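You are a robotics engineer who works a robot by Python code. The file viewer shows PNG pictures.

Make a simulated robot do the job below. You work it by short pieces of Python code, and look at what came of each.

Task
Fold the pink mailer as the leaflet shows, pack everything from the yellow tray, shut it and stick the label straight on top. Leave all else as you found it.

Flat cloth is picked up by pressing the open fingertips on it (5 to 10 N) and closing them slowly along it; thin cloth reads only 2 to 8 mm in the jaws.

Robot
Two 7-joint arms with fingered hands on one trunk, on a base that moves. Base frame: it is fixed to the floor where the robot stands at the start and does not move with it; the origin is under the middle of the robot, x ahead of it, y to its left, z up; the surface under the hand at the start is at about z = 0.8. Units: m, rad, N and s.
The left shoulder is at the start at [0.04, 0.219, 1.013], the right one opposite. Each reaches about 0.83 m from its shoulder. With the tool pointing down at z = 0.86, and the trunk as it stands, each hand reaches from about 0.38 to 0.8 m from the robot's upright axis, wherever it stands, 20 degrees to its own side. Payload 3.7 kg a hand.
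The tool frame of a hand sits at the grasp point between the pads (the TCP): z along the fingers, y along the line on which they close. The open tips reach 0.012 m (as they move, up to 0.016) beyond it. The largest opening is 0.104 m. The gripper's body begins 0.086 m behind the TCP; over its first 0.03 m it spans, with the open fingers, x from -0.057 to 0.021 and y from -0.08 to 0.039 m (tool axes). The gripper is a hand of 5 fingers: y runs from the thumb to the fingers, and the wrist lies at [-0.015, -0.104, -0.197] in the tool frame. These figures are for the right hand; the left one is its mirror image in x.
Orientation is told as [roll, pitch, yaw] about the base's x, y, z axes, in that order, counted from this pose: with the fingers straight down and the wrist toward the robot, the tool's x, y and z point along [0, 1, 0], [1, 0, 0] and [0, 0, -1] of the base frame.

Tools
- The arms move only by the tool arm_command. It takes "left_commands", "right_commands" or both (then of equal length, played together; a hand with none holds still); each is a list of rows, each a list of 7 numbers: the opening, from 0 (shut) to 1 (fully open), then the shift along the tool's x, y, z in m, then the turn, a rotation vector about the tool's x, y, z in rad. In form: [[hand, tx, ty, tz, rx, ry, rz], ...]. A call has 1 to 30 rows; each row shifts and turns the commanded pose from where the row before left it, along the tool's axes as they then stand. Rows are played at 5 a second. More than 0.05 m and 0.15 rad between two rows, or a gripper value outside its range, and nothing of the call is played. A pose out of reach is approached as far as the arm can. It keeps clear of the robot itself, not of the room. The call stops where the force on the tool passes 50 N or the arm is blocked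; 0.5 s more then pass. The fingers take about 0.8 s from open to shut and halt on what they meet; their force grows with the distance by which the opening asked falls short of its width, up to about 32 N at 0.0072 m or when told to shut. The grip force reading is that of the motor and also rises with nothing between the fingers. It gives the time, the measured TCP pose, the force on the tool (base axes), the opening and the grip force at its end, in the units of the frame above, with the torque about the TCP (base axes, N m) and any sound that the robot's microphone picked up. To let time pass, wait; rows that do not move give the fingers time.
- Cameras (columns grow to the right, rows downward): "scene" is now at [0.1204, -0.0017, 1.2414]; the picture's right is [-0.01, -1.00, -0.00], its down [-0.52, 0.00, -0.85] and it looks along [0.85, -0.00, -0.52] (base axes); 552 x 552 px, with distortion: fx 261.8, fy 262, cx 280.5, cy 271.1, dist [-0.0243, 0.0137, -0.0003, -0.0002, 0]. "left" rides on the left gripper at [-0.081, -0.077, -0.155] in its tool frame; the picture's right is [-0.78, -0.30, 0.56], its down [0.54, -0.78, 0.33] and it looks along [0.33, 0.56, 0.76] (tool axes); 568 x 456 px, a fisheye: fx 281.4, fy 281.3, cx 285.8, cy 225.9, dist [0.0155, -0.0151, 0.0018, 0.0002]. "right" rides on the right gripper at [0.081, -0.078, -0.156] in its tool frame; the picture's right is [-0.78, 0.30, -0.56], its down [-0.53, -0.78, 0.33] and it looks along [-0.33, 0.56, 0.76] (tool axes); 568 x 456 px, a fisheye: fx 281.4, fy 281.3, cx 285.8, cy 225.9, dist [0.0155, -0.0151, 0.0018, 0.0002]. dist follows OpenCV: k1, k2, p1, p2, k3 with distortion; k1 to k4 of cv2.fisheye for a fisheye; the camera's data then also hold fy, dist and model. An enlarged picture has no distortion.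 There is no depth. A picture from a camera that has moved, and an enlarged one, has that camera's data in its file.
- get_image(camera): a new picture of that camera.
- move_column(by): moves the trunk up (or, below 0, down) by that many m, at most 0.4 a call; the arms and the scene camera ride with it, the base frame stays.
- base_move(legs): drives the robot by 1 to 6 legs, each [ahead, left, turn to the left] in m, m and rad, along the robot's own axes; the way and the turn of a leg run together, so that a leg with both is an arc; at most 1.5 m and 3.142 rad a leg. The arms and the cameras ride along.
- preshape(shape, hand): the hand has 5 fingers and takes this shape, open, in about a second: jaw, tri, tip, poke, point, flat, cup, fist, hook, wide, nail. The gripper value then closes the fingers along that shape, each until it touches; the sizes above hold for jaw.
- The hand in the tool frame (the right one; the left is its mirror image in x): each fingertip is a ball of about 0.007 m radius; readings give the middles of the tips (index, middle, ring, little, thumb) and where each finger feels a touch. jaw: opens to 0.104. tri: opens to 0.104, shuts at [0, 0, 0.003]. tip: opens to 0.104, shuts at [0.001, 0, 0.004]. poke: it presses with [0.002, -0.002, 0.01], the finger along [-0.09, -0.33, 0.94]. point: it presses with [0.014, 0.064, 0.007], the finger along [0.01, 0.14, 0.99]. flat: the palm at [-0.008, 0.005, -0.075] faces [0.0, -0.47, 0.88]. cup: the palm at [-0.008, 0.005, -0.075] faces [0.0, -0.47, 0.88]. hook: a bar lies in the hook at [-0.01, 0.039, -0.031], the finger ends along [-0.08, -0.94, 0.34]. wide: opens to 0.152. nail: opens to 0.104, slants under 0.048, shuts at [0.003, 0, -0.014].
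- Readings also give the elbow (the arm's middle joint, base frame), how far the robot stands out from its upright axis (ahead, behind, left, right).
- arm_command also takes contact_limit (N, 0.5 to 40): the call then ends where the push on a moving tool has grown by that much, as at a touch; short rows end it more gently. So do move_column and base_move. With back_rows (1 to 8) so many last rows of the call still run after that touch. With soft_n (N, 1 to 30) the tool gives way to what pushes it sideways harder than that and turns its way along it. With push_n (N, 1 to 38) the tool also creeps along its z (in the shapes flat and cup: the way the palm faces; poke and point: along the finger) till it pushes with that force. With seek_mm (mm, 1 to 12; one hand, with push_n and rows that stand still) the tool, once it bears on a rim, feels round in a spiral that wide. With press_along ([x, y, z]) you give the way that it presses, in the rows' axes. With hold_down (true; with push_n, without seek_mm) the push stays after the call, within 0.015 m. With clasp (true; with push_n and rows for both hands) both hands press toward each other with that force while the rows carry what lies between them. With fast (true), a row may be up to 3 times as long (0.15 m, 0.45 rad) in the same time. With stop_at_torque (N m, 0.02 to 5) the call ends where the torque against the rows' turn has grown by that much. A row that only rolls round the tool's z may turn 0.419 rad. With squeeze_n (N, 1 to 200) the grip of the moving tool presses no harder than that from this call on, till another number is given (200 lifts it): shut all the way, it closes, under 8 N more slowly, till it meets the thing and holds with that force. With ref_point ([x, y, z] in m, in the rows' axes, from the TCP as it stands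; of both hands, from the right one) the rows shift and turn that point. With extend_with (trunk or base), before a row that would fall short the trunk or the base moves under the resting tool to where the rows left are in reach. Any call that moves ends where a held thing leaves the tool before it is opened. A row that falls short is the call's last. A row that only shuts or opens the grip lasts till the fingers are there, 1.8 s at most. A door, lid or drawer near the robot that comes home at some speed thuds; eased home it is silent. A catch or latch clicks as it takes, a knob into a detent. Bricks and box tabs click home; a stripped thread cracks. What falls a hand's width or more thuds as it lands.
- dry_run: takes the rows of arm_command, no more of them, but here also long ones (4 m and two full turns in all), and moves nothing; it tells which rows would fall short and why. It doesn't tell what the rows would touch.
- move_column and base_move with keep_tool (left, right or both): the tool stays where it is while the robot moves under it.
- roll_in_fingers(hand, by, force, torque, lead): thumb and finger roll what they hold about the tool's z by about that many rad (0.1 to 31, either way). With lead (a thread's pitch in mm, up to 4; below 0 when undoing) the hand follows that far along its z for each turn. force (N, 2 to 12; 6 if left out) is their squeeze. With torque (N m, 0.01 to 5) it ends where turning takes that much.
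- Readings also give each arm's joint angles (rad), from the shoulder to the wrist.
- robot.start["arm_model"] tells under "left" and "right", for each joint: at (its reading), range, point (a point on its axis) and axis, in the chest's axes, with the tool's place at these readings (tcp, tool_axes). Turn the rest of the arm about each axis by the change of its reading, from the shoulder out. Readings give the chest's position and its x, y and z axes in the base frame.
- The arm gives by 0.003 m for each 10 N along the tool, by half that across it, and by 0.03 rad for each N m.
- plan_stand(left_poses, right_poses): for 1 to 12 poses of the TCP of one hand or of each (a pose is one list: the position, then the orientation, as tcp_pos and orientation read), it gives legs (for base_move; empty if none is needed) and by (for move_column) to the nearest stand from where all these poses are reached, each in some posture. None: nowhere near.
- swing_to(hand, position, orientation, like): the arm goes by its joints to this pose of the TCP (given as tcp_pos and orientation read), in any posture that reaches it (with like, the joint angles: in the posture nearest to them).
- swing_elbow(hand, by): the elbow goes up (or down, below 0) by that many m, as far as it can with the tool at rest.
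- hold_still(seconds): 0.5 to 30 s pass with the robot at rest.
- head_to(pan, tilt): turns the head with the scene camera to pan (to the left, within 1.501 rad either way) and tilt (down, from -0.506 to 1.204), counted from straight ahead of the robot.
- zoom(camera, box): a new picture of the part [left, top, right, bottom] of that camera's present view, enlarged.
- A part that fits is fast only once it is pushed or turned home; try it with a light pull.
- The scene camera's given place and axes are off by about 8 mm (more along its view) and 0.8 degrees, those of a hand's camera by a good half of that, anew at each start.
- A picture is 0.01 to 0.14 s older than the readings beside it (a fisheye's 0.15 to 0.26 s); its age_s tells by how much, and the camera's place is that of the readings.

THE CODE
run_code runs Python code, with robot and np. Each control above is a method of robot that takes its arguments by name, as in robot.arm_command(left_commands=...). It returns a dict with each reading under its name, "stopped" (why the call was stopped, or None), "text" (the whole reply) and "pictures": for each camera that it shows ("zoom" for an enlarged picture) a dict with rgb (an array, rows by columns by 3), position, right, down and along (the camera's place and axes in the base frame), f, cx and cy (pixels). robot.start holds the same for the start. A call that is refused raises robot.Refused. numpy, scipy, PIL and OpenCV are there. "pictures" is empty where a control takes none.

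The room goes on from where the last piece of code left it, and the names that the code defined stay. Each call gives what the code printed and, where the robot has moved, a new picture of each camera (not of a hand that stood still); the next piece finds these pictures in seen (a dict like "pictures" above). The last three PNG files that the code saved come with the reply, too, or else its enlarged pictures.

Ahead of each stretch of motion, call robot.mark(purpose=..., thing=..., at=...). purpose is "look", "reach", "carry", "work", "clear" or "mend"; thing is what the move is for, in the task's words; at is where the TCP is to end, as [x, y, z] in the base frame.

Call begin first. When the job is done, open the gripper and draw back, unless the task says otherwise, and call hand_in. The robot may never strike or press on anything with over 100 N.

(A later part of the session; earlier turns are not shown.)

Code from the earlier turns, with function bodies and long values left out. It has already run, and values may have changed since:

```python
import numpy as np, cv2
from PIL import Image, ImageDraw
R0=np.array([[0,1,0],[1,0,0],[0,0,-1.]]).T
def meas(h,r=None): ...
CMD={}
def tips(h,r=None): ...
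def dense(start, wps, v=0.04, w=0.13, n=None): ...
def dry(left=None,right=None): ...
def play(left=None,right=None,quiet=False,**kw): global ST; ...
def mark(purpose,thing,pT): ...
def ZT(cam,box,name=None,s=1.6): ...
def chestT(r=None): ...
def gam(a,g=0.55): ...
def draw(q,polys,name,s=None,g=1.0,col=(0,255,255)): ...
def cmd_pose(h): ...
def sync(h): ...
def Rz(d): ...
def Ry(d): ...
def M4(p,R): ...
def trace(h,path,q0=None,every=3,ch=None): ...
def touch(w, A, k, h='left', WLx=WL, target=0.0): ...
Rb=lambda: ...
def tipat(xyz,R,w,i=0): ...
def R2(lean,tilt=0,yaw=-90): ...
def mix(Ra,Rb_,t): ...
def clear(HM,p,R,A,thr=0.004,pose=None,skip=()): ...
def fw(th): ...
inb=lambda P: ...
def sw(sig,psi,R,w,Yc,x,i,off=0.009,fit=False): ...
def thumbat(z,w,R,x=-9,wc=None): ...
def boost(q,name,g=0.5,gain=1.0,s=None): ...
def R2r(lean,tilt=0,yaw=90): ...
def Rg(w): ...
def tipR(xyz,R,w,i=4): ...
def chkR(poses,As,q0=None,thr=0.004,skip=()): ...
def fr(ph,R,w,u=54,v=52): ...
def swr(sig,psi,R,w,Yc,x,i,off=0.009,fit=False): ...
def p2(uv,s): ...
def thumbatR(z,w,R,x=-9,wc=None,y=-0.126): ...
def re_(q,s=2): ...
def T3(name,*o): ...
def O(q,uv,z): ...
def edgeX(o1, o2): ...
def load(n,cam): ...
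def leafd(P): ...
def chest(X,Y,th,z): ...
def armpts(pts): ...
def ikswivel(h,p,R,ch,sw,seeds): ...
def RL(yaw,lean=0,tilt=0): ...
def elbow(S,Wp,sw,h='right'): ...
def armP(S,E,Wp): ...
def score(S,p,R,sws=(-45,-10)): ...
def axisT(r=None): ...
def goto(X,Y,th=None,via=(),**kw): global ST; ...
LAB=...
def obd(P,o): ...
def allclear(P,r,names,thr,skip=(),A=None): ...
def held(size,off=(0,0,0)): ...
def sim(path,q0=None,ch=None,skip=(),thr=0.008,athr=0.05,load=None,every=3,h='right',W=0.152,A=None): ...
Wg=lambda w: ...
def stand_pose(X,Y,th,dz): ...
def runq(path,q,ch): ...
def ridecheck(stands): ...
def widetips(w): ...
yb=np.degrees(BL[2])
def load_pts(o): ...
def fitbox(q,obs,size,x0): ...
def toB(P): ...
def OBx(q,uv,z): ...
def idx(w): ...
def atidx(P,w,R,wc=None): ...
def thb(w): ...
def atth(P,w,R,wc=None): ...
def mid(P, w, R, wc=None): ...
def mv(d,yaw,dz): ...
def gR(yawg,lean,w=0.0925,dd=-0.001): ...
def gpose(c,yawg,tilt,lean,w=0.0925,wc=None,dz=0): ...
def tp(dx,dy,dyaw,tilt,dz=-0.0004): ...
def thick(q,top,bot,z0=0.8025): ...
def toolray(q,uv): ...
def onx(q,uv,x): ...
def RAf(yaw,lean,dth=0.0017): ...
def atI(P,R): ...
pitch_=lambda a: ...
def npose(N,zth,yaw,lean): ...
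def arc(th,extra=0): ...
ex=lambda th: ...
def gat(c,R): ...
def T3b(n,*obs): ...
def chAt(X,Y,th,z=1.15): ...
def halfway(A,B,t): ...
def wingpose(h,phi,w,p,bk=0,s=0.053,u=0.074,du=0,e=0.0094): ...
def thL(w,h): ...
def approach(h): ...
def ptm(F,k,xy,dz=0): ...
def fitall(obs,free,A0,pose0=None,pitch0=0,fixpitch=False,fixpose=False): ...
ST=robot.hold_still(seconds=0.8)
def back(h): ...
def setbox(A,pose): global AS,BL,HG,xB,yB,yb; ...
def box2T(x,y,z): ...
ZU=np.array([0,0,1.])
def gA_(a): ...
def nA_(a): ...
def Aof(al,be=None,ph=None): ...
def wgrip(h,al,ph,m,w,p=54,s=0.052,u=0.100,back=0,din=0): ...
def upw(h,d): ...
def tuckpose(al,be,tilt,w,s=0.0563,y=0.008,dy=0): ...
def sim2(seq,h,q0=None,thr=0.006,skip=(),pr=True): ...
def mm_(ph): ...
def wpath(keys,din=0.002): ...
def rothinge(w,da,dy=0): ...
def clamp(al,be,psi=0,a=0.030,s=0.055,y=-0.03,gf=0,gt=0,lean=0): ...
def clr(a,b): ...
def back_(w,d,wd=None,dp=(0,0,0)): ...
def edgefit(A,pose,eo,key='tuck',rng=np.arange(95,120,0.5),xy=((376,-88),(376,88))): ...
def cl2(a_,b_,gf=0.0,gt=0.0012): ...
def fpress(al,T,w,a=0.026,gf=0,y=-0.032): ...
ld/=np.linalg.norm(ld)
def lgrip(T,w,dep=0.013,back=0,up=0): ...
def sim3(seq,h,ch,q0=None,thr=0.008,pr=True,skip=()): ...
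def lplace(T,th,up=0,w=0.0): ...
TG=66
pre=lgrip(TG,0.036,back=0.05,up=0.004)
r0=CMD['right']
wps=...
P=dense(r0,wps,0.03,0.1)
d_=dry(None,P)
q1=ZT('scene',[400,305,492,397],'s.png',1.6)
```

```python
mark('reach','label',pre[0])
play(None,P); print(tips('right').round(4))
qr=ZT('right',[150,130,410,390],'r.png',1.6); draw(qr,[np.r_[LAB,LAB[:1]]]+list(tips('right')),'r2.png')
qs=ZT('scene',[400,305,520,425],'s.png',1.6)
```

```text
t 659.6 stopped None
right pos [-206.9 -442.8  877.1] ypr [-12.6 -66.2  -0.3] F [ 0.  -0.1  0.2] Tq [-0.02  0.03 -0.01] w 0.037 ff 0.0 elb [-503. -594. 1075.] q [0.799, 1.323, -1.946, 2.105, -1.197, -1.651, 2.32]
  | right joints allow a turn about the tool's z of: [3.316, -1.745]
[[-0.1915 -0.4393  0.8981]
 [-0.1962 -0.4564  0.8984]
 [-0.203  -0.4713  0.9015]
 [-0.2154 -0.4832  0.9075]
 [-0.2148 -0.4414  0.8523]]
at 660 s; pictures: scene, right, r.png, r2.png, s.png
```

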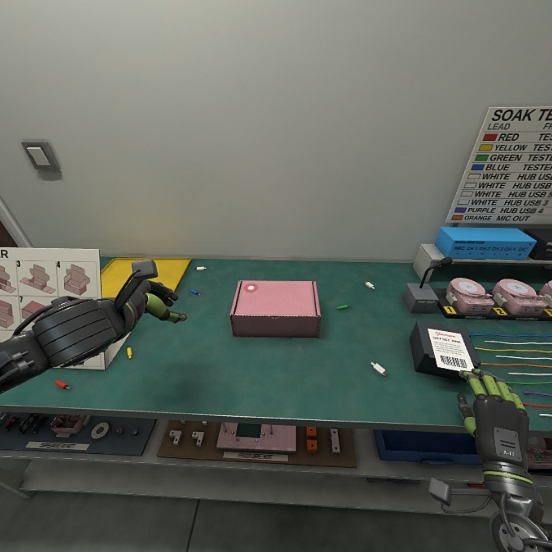

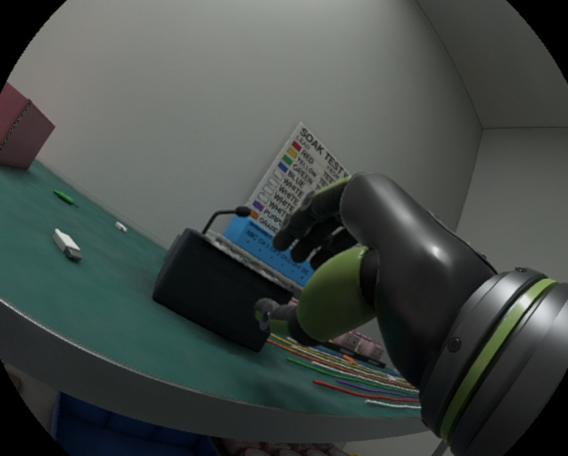

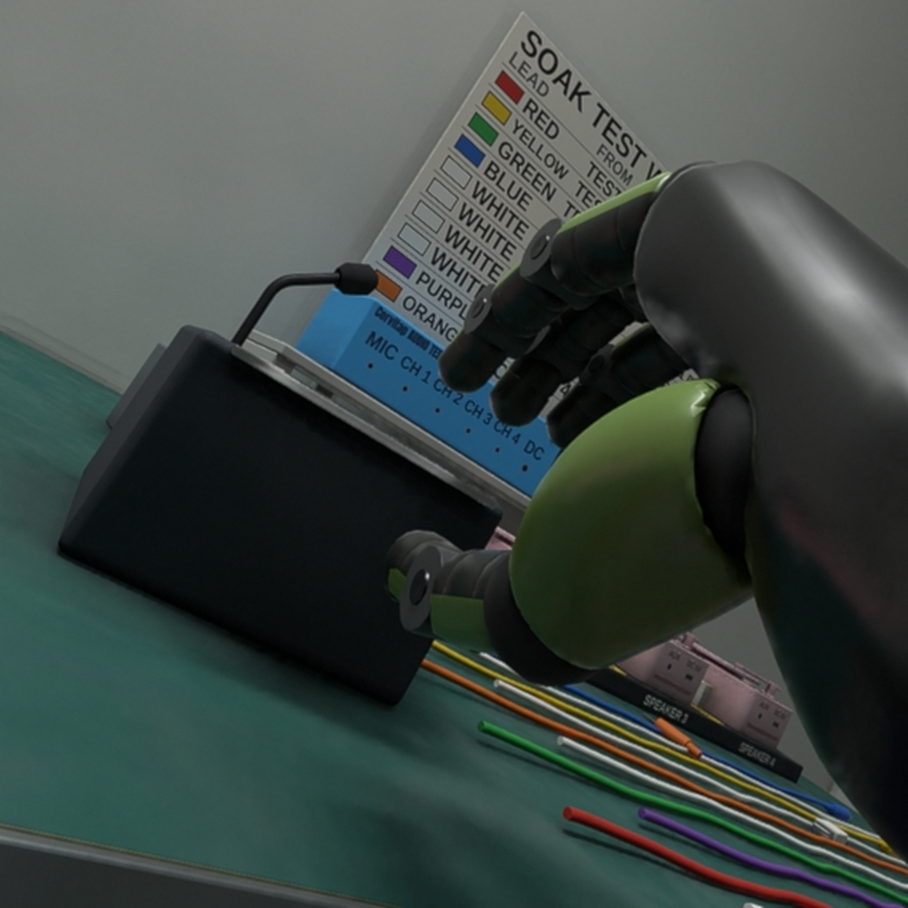

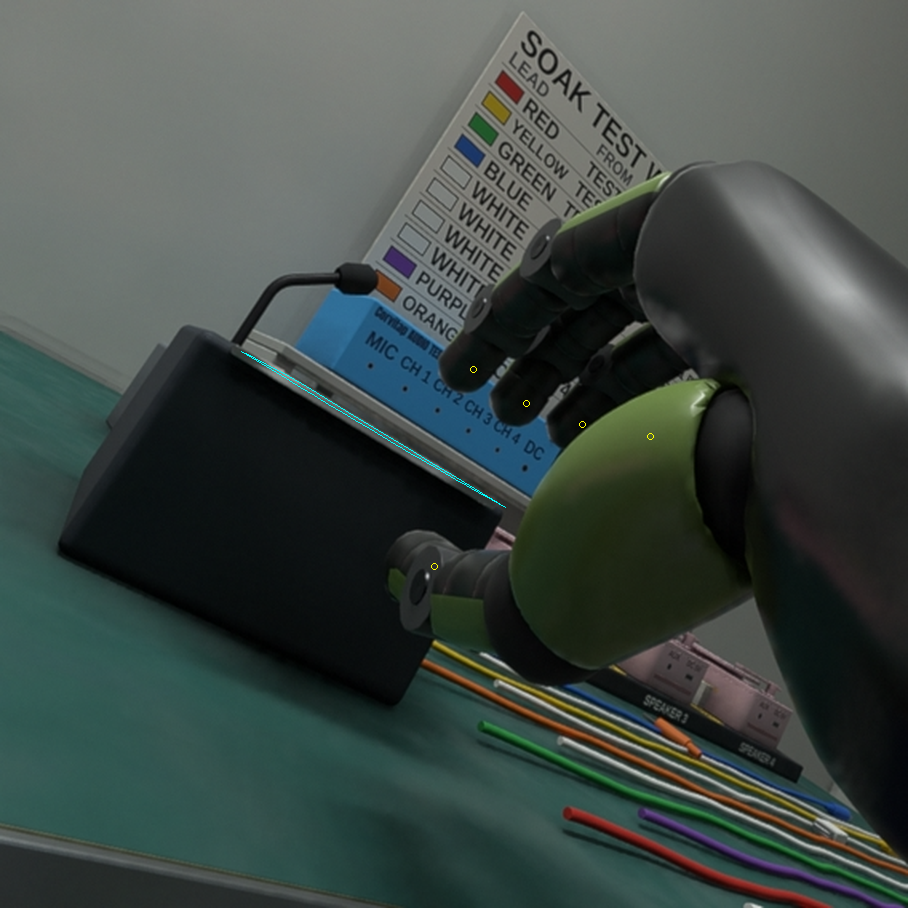

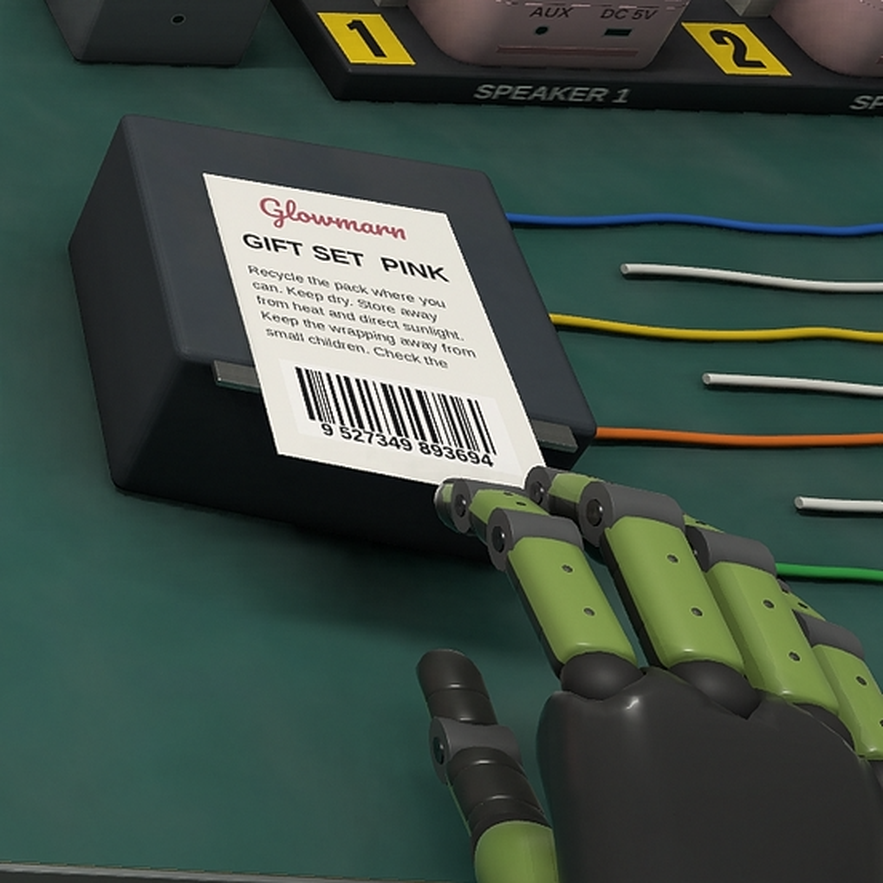

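```python
qr=ZT('right',[205,205,305,305],'r.png',1.6); Image.fromarray(gam(qr['rgb'],0.6)).resize((908,908),Image.LANCZOS).save('r.png'); draw(qr,[np.r_[LAB,LAB[:1]]]+list(tips('right')),'r2.png',g=0.6)
p0=CMD['right'][0].copy(); print(p0,cmd_pose('right'),meas('right')[0])
```

```text
[-0.2060837 -0.439308   0.8776806] (array([-0.20613684, -0.43932326,  0.87744073]), array([[ 2.26095785e-01,  3.95722314e-01,  8.90103672e-01],
       [ 9.74104713e-01, -9.26363762e-02, -2.06248659e-01],
       [ 8.38781979e-04,  9.13686134e-01, -4.06419666e-01]]), np.float64(0.0009942397116907697)) [-0.20692099 -0.44275588  0.8771    ]
at 660 s; pictures: scene, r.png, r2.png
```

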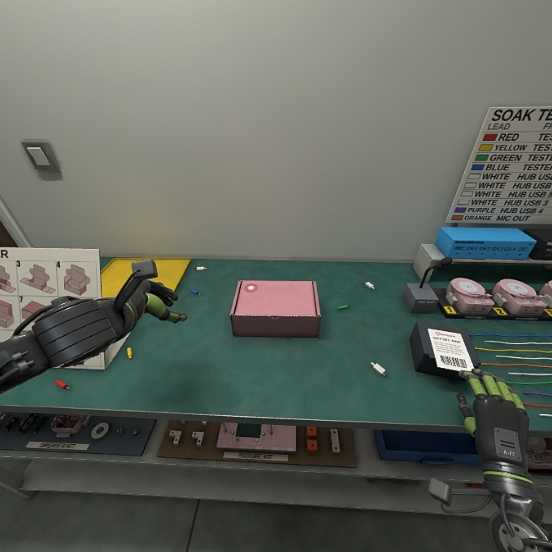

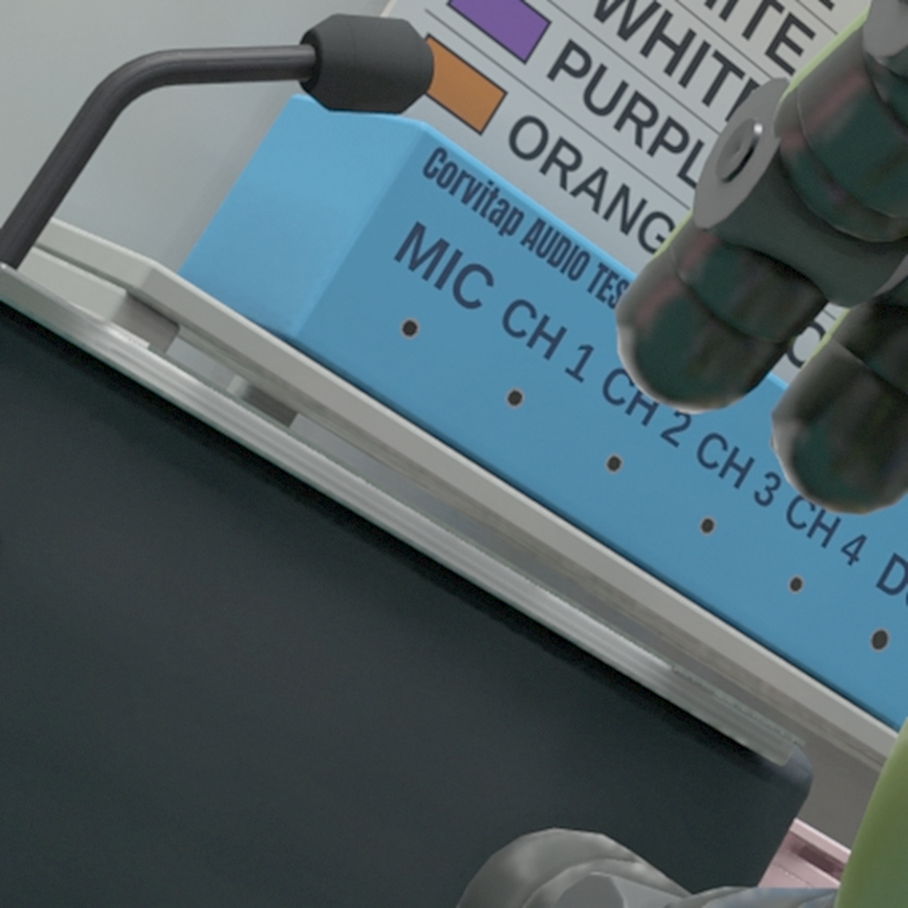

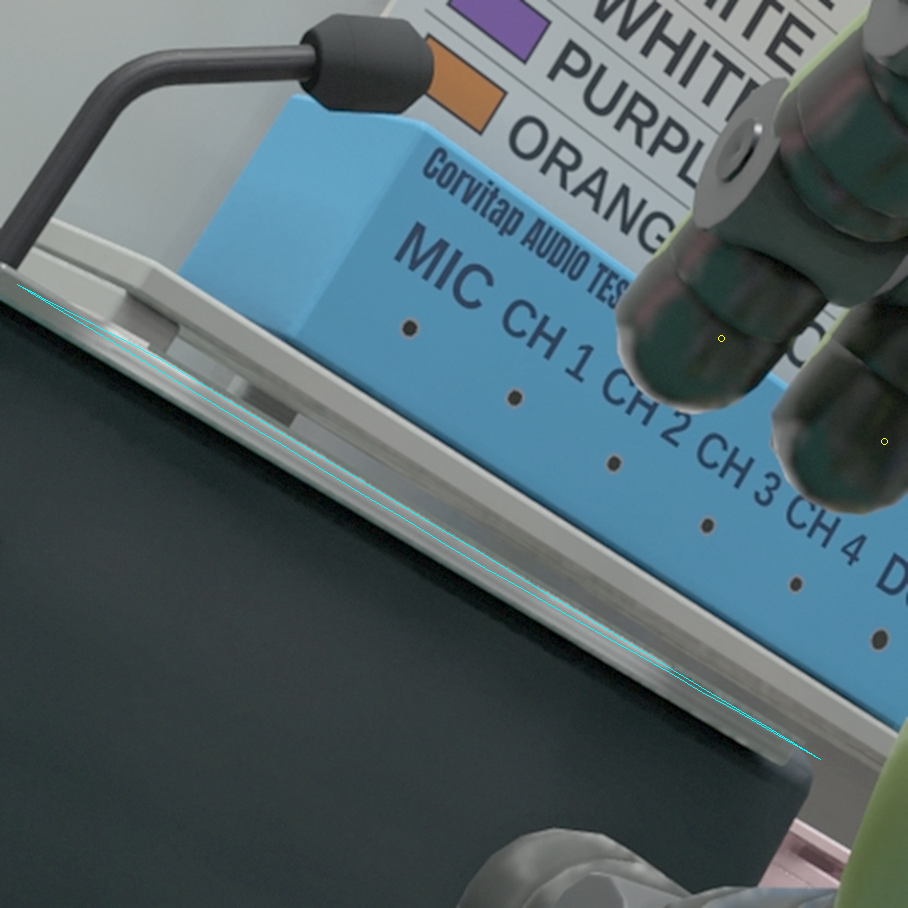

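```python
def lg2(T,w,dep=0.0135,back=0,up=0.002):
    p=lgrip(T,w,dep,back,up); p[0]=p[0]+np.array([0.0005,0.002,0]); return p
P=dense(CMD['right'],[lg2(TG,0.028,back=0.012),lg2(TG,0.020)],0.012,0.1)
mark('reach','label',P[-1][0])
play(None,P,contact_limit=4); print(tips('right').round(4))
qr=ZT('right',[190,170,350,330],'r0.png',1.6)
if not ST['stopped']:
    play(None,[lg2(TG,0.010),lg2(TG,0.0),lg2(TG,0.0)],squeeze_n=10); print(tips('right').round(4))
qr=ZT('right',[190,170,350,330],'r.png',1.6); qs=ZT('scene',[400,305,520,425],'s.png',1.6)
```

```text
t 662.8 stopped stopped in row 5 (right hand): the force on the tool changed by as much as was asked; the commanded pose now lies on the row's line, as far along as the tool got
right pos [-155.5 -448.8  874.7] ypr [-12.7 -66.1  -0.3] F [-0.8 -0.3 -0.3] Tq [ 0.   -0.01 -0.02] w 0.0222 ff 0.0 elb [-482. -590. 1074.] q [0.906, 1.265, -1.932, 1.988, -1.1, -1.548, 2.353]
  | right joints allow a turn about the tool's z of: [3.665, -4.887]
  | stopped in row 5 (right hand): the force on the tool changed by as much as was asked; the commanded pose now lies on the row's line, as far along as the tool got
[[-0.1443 -0.4448  0.8886]
 [-0.147  -0.4619  0.889 ]
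 [-0.1549 -0.4763  0.89  ]
 [-0.1674 -0.4903  0.8969]
 [-0.1604 -0.4481  0.856 ]]
at 663 s; pictures: scene, right, r0.png, r.png, s.png
```

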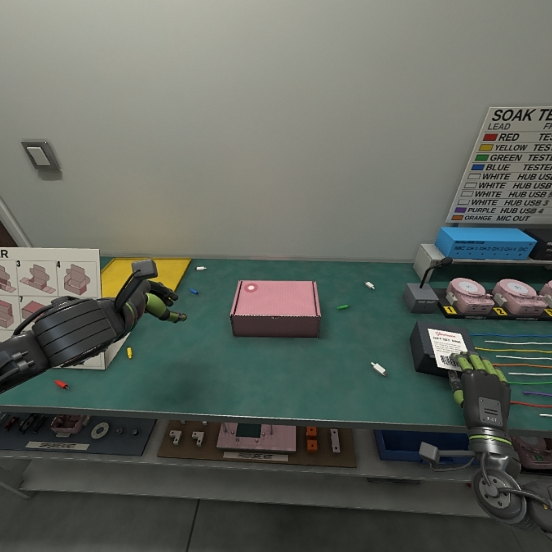

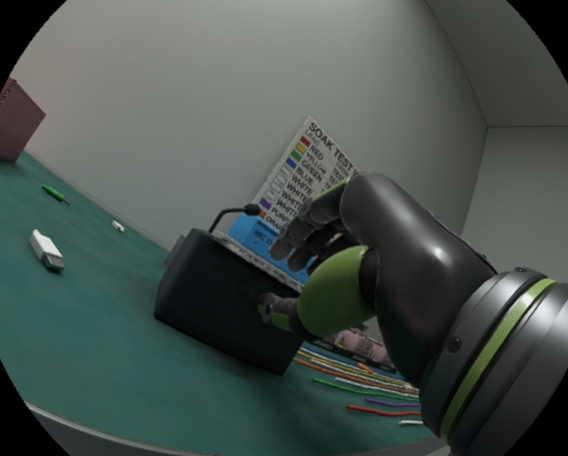

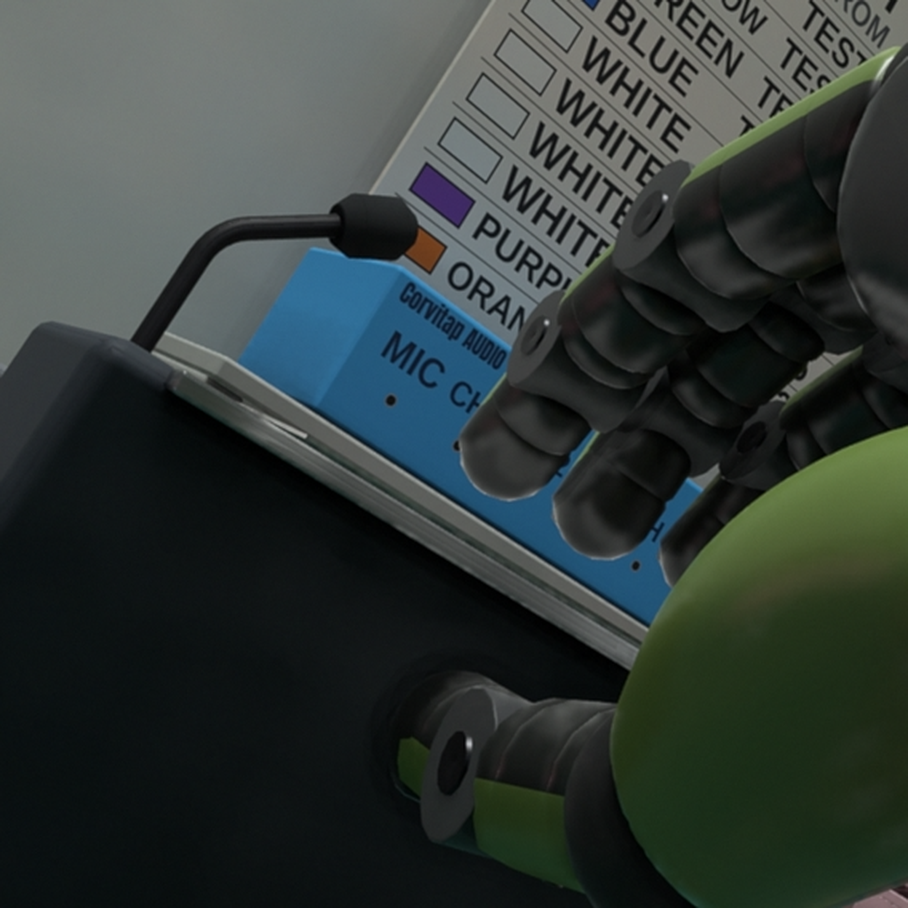

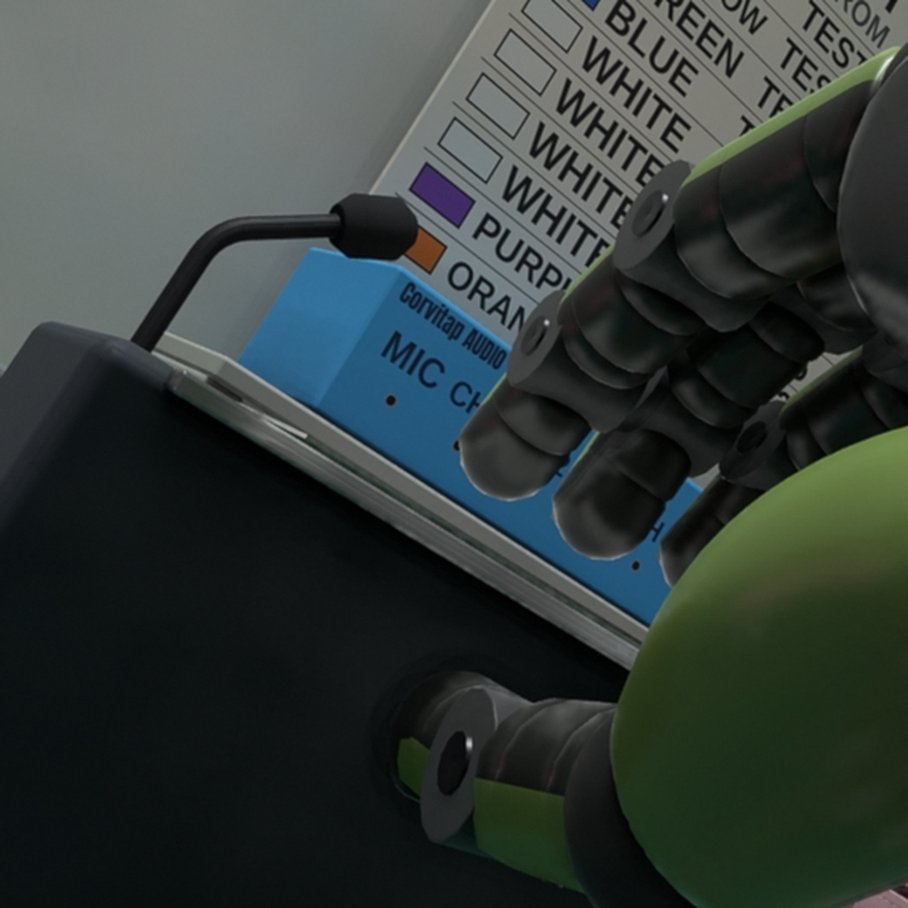

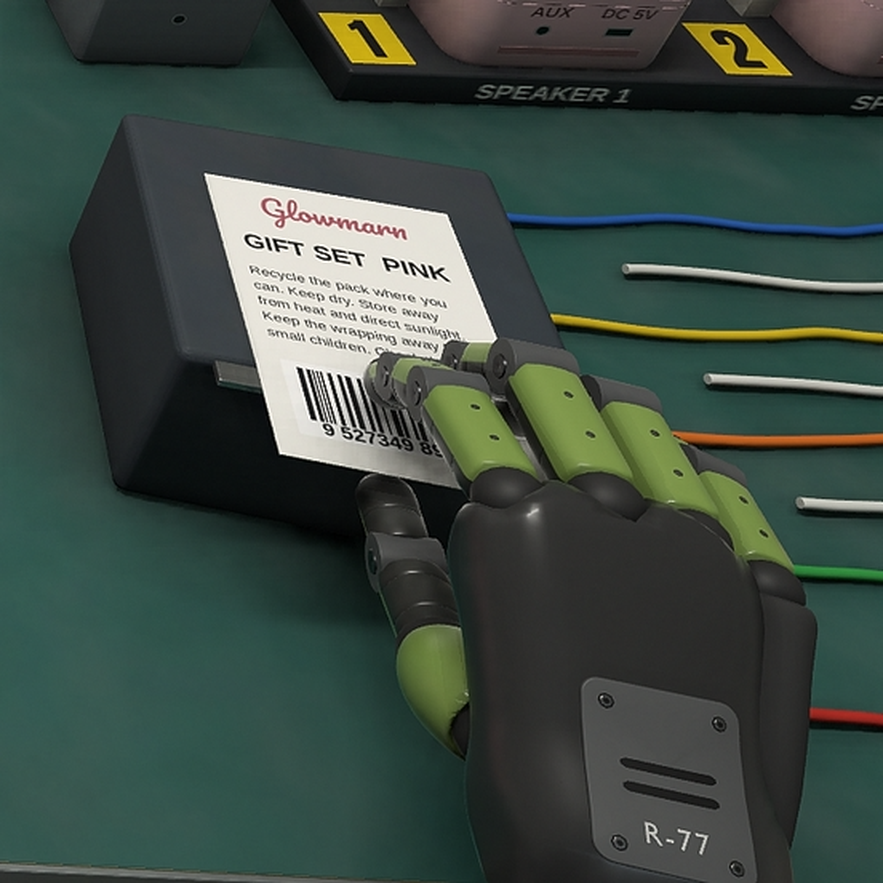

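```python
c=CMD['right']; print(c[0],lg2(TG,0)[0])
play(None,[[c[0],c[1],Wg(0.010)],[c[0],c[1],0.0],[c[0],c[1],0.0]],squeeze_n=10); print(tips('right').round(4))
qr=ZT('right',[190,170,350,330],'r.png',1.6); qs=ZT('scene',[400,305,520,425],'s.png',1.6)
```

```text
[-0.15687566 -0.44871829  0.87552221] [-0.15640093 -0.44876684  0.8756806 ]
t 664.7 stopped None
right pos [-156.  -449.9  876.6] ypr [-12.4 -66.2  -0.6] F [0.9 0.5 3. ] Tq [-0.12 -0.06  0.02] w 0.0002 ff 10.6 elb [-482. -590. 1074.] q [0.906, 1.267, -1.932, 1.988, -1.103, -1.55, 2.351]
  | left_mean force: [-0.02, 0.11, 0.03]
  | right_mean force: [0.14, -0.08, 0.94]
  | right_touch: [[0.0054, 0.003, 0.0058], [-0.012, 0.0034, 0.0059], [-0.0285, 0.0013, 0.0026], -, [0.001, -0.0019, -0.0024]]
  | right joints allow a turn about the tool's z of: [3.665, -4.887]
[[-0.148  -0.4454  0.8816]
 [-0.1522 -0.4622  0.8819]
 [-0.1593 -0.4785  0.882 ]
 [-0.1751 -0.4899  0.8843]
 [-0.1562 -0.4502  0.8706]]
at 665 s; pictures: scene, right, r.png, s.png
```

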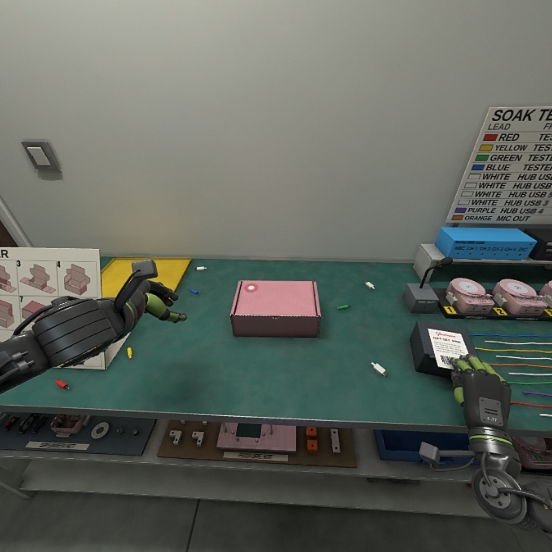

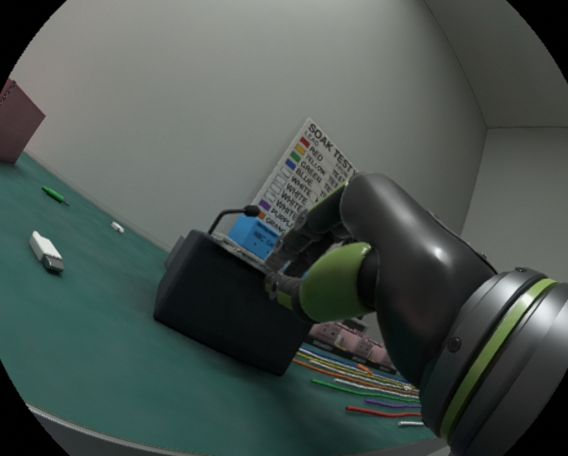

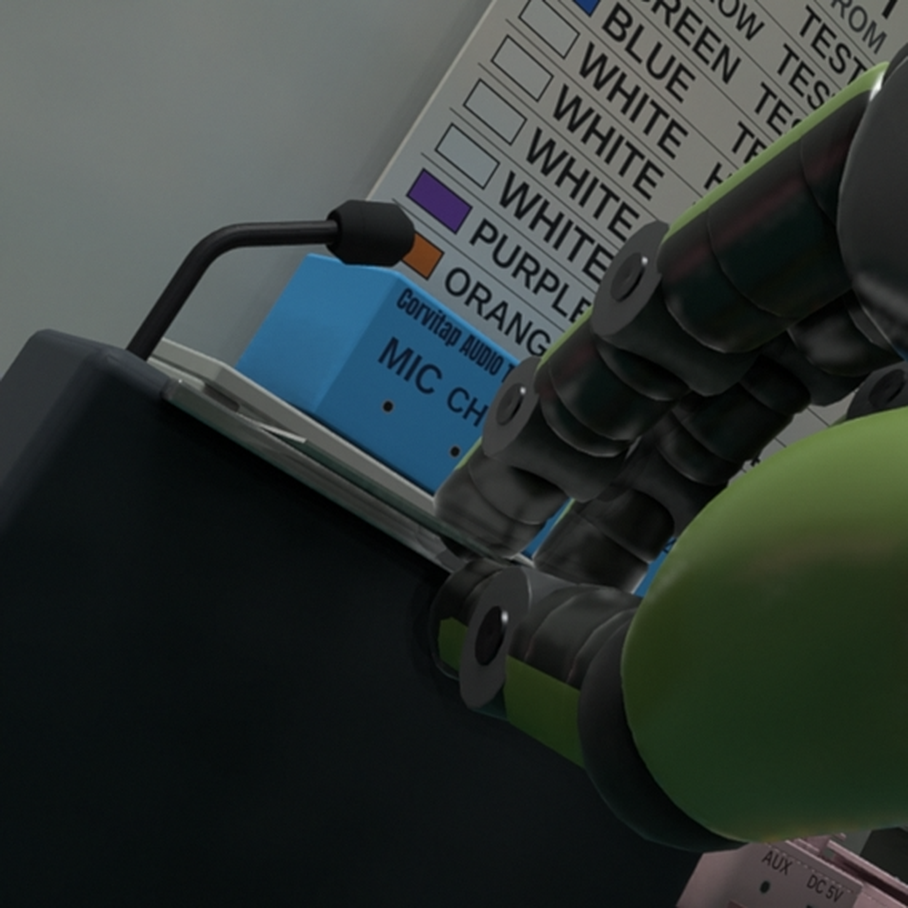

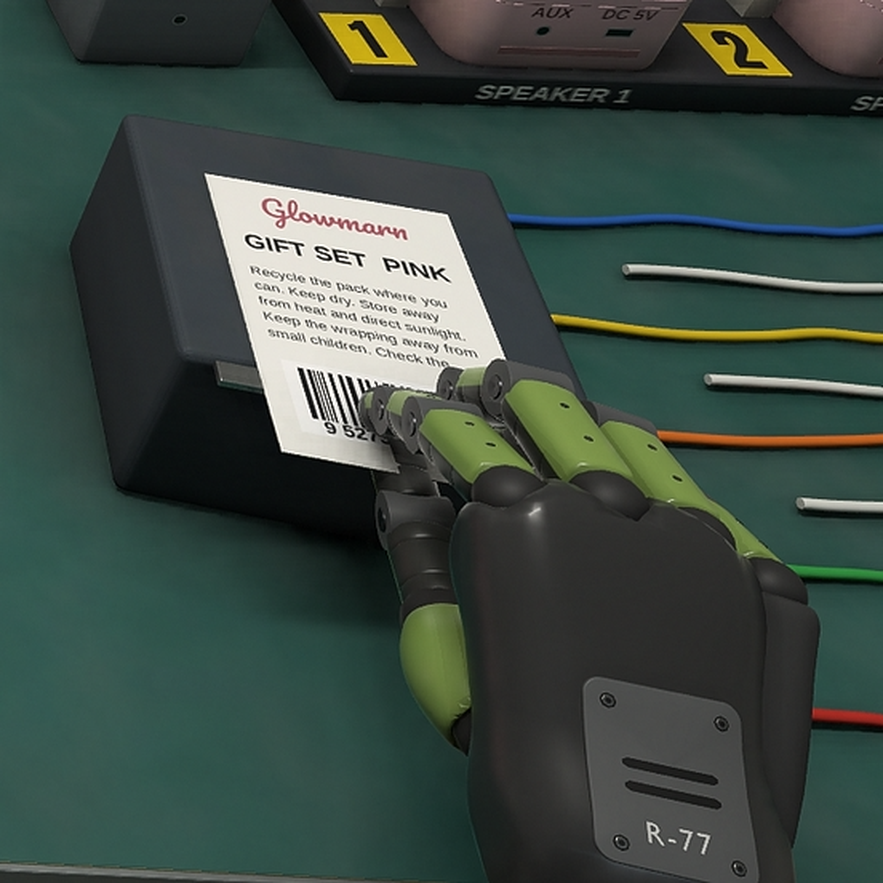

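```python
c=list(CMD['right'])
P=[[c[0]+ZU*h_+ld*(0.1-np.sqrt(0.01-h_**2)),c[1],0.0] for h_ in (0.004,0.009,0.015,0.022,0.030)]
mark('carry','label',P[-1][0])
play(None,P,contact_limit=7); print(tips('right').round(4))
qr=ZT('right',[170,160,370,360],'r.png',1.6); qs=ZT('scene',[400,295,520,415],'s.png',1.6)
```

```text
t 666.5 stopped None
right pos [-151.6 -449.9  905.5] ypr [-12.7 -66.   -0.3] F [0.  0.  0.5] Tq [ 0.   -0.01  0.02] w 0.0 ff 9.9 elb [-494. -595. 1085.] q [0.946, 1.332, -1.894, 2.07, -1.073, -1.491, 2.302]
  | right_touch: [[0.0063, 0.0012, 0.003], [-0.0125, 0.0009, 0.0036], -, -, [0.0002, 0.0013, 0.0031]]
  | right joints allow a turn about the tool's z of: [2.967, -1.745]
[[-0.1444 -0.4457  0.9096]
 [-0.1481 -0.4636  0.9099]
 [-0.1562 -0.477   0.9087]
 [-0.1707 -0.4899  0.9132]
 [-0.1527 -0.4503  0.8997]]
at 666 s; pictures: scene, right, r.png, s.png
```

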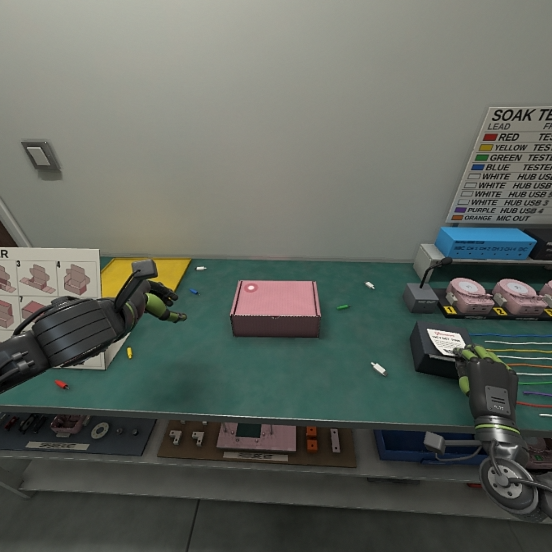

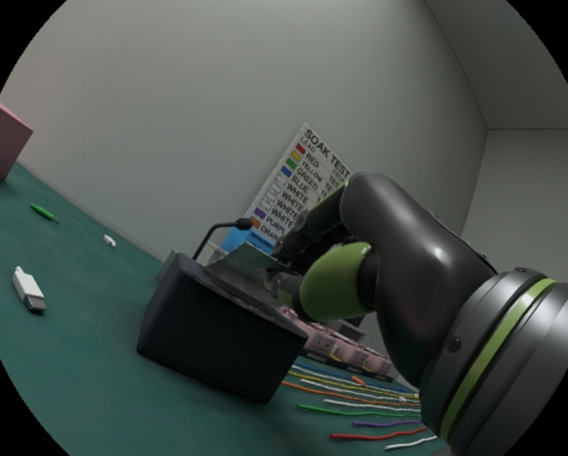

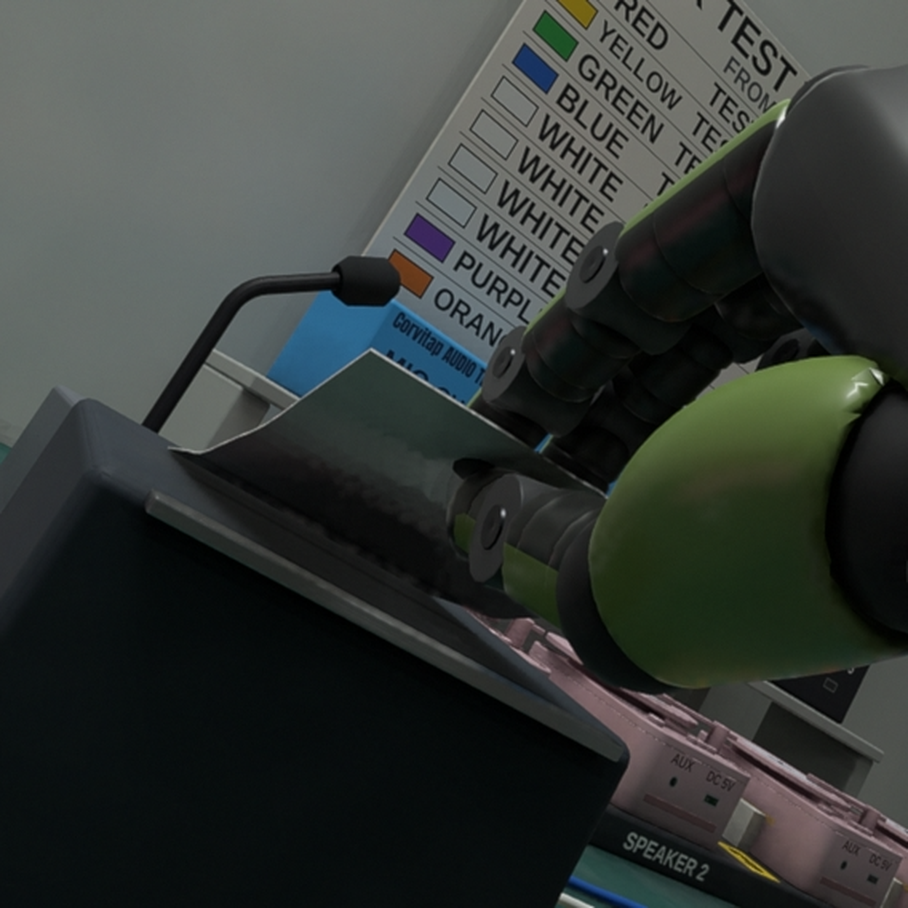

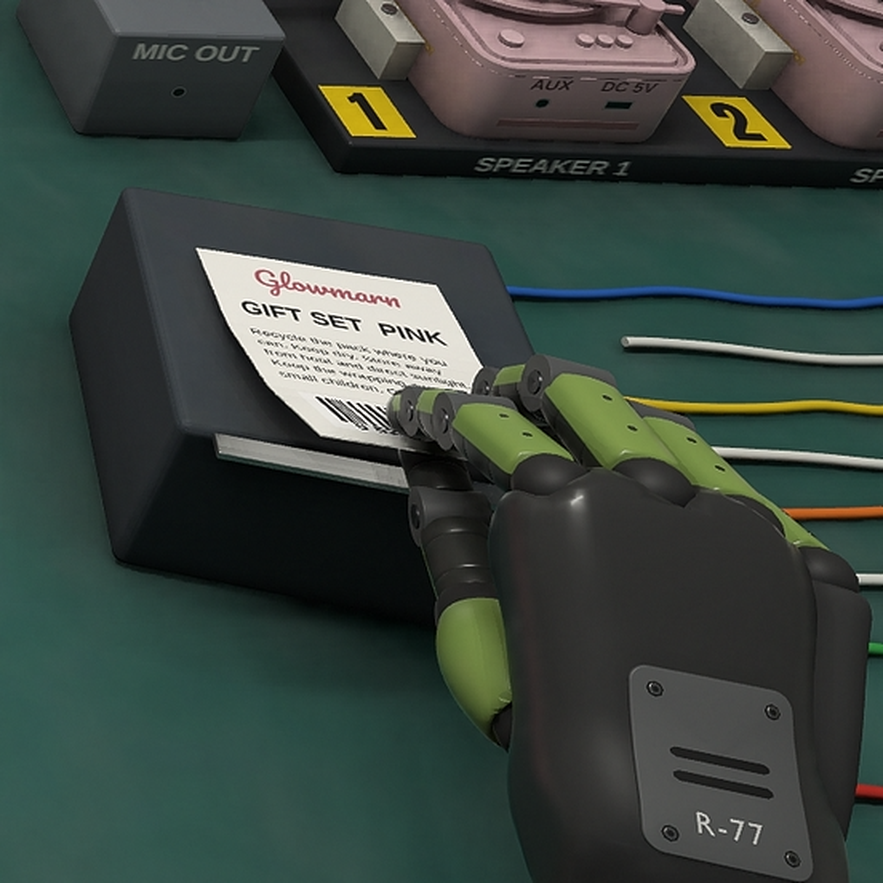

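```python
c=list(CMD['right']); Rp=Rz(yb-1.5)@Ry(-TG)@R0
wps=[[c[0]+np.array([0.006,0.003,0.050]),c[1],0.0],[np.array([-0.125,-0.40,0.995]),halfway(c[1],Rp,0.2),0.0],[np.array([-0.04,-0.20,1.005]),halfway(c[1],Rp,0.75),0.0],[np.array([0.015,-0.068,1.0]),Rp,0.0]]
P=dense(c,wps,0.022,0.1); print(len(P))
sim3([(i,w) for i,w in enumerate(P)][::2],'right',chestT()); d_=dry(None,P); print(d_)
mark('carry','label',P[-1][0])
if 'every row' in str(d_) or d_ is None: play(None,P); print(tips('right').round(4))
qr=ZT('right',[120,140,400,420],'r.png',1.6); qs=ZT('scene',[215,215,345,345],'s.png',1.6); ql=ZT('left',[368,130,568,330],'l.png',1.6)
```

```text
22
0 [-151 -449  929] [ 0.98  1.37 -1.87  2.13 -1.04 -1.45  2.26] e0 wr [-371 -413  914] el [-505 -600 1097]  
2 [-143 -442  967] [ 1.05  1.42 -1.82  2.21 -0.97 -1.38  2.19] e0 wr [-364 -408  952] el [-515 -603 1110]  
4 [-128 -406  994] [ 1.11  1.36 -1.78  2.27 -0.87 -1.37  2.06] e0 wr [-349 -378  978] el [-495 -598 1106]  
6 [-112 -370  998] [ 1.14  1.25 -1.75  2.26 -0.82 -1.41  1.98] e0 wr [-334 -348  983] el [-464 -586 1094]  
8 [ -95 -331 1001] [ 1.15  1.12 -1.73  2.24 -0.77 -1.45  1.91] e0 wr [-318 -314  986] el [-429 -568 1081]  
10 [ -78 -290 1003] [ 1.17  0.98 -1.71  2.19 -0.73 -1.48  1.85] e0 wr [-301 -278  988] el [-395 -544 1069]  
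12 [ -60 -249 1005] [ 1.18  0.85 -1.7   2.11 -0.69 -1.5   1.81] e0 wr [-283 -241  989] el [-364 -515 1060]  
14 [ -43 -208 1005] [ 1.19  0.72 -1.68  2.03 -0.66 -1.51  1.78] e0 wr [-266 -205  990] el [-338 -483 1052]  
16 [ -27 -168 1005] [ 1.2   0.59 -1.67  1.93 -0.64 -1.5   1.76] e0 wr [-250 -169  989] el [-316 -449 1046]  
18 [ -10 -128 1003] [ 1.21  0.47 -1.66  1.81 -0.62 -1.49  1.75] e0 wr [-233 -133  988] el [-300 -414 1042]  
20 [   7  -88 1001] [ 1.21  0.34 -1.65  1.67 -0.61 -1.46  1.76] e0 wr [-216  -96  986] el [-287 -376 1039]  
every row is in reach
right fingertips at the last pose, as now bent (base frame): [[0.641, -0.171, 1.004], [0.635, -0.188, 1.004], [0.625, -0.201, 1.002], [0.61, -0.212, 1.007], [0.633, -0.175, 0.994]]
t 671.4 stopped None
right pos [ 15.5 -68.  999.1] ypr [ -0.6 -66.2  -0.6] F [ 0.5  0.6 -0.1] Tq [-0.01 -0.01 -0.01] w 0.0 ff 10.3 elb [-285. -360. 1037.] q [1.206, 0.286, -1.634, 1.611, -0.618, -1.443, 1.751]
  | right_touch: [[0.0059, 0.0002, 0.003], [-0.0112, 0.0001, 0.0028], -, -, [0.0002, 0.0, 0.0021]]
  | right joints allow a turn about the tool's z of: [2.094, -2.094]
[[ 0.0201 -0.0613  1.0022]
 [ 0.0199 -0.0785  1.0035]
 [ 0.0166 -0.0954  1.0023]
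 [ 0.005  -0.111   1.0068]
 [ 0.0152 -0.068   0.9919]]
at 671 s; pictures: scene, right, r.png, s.png, l.png
```

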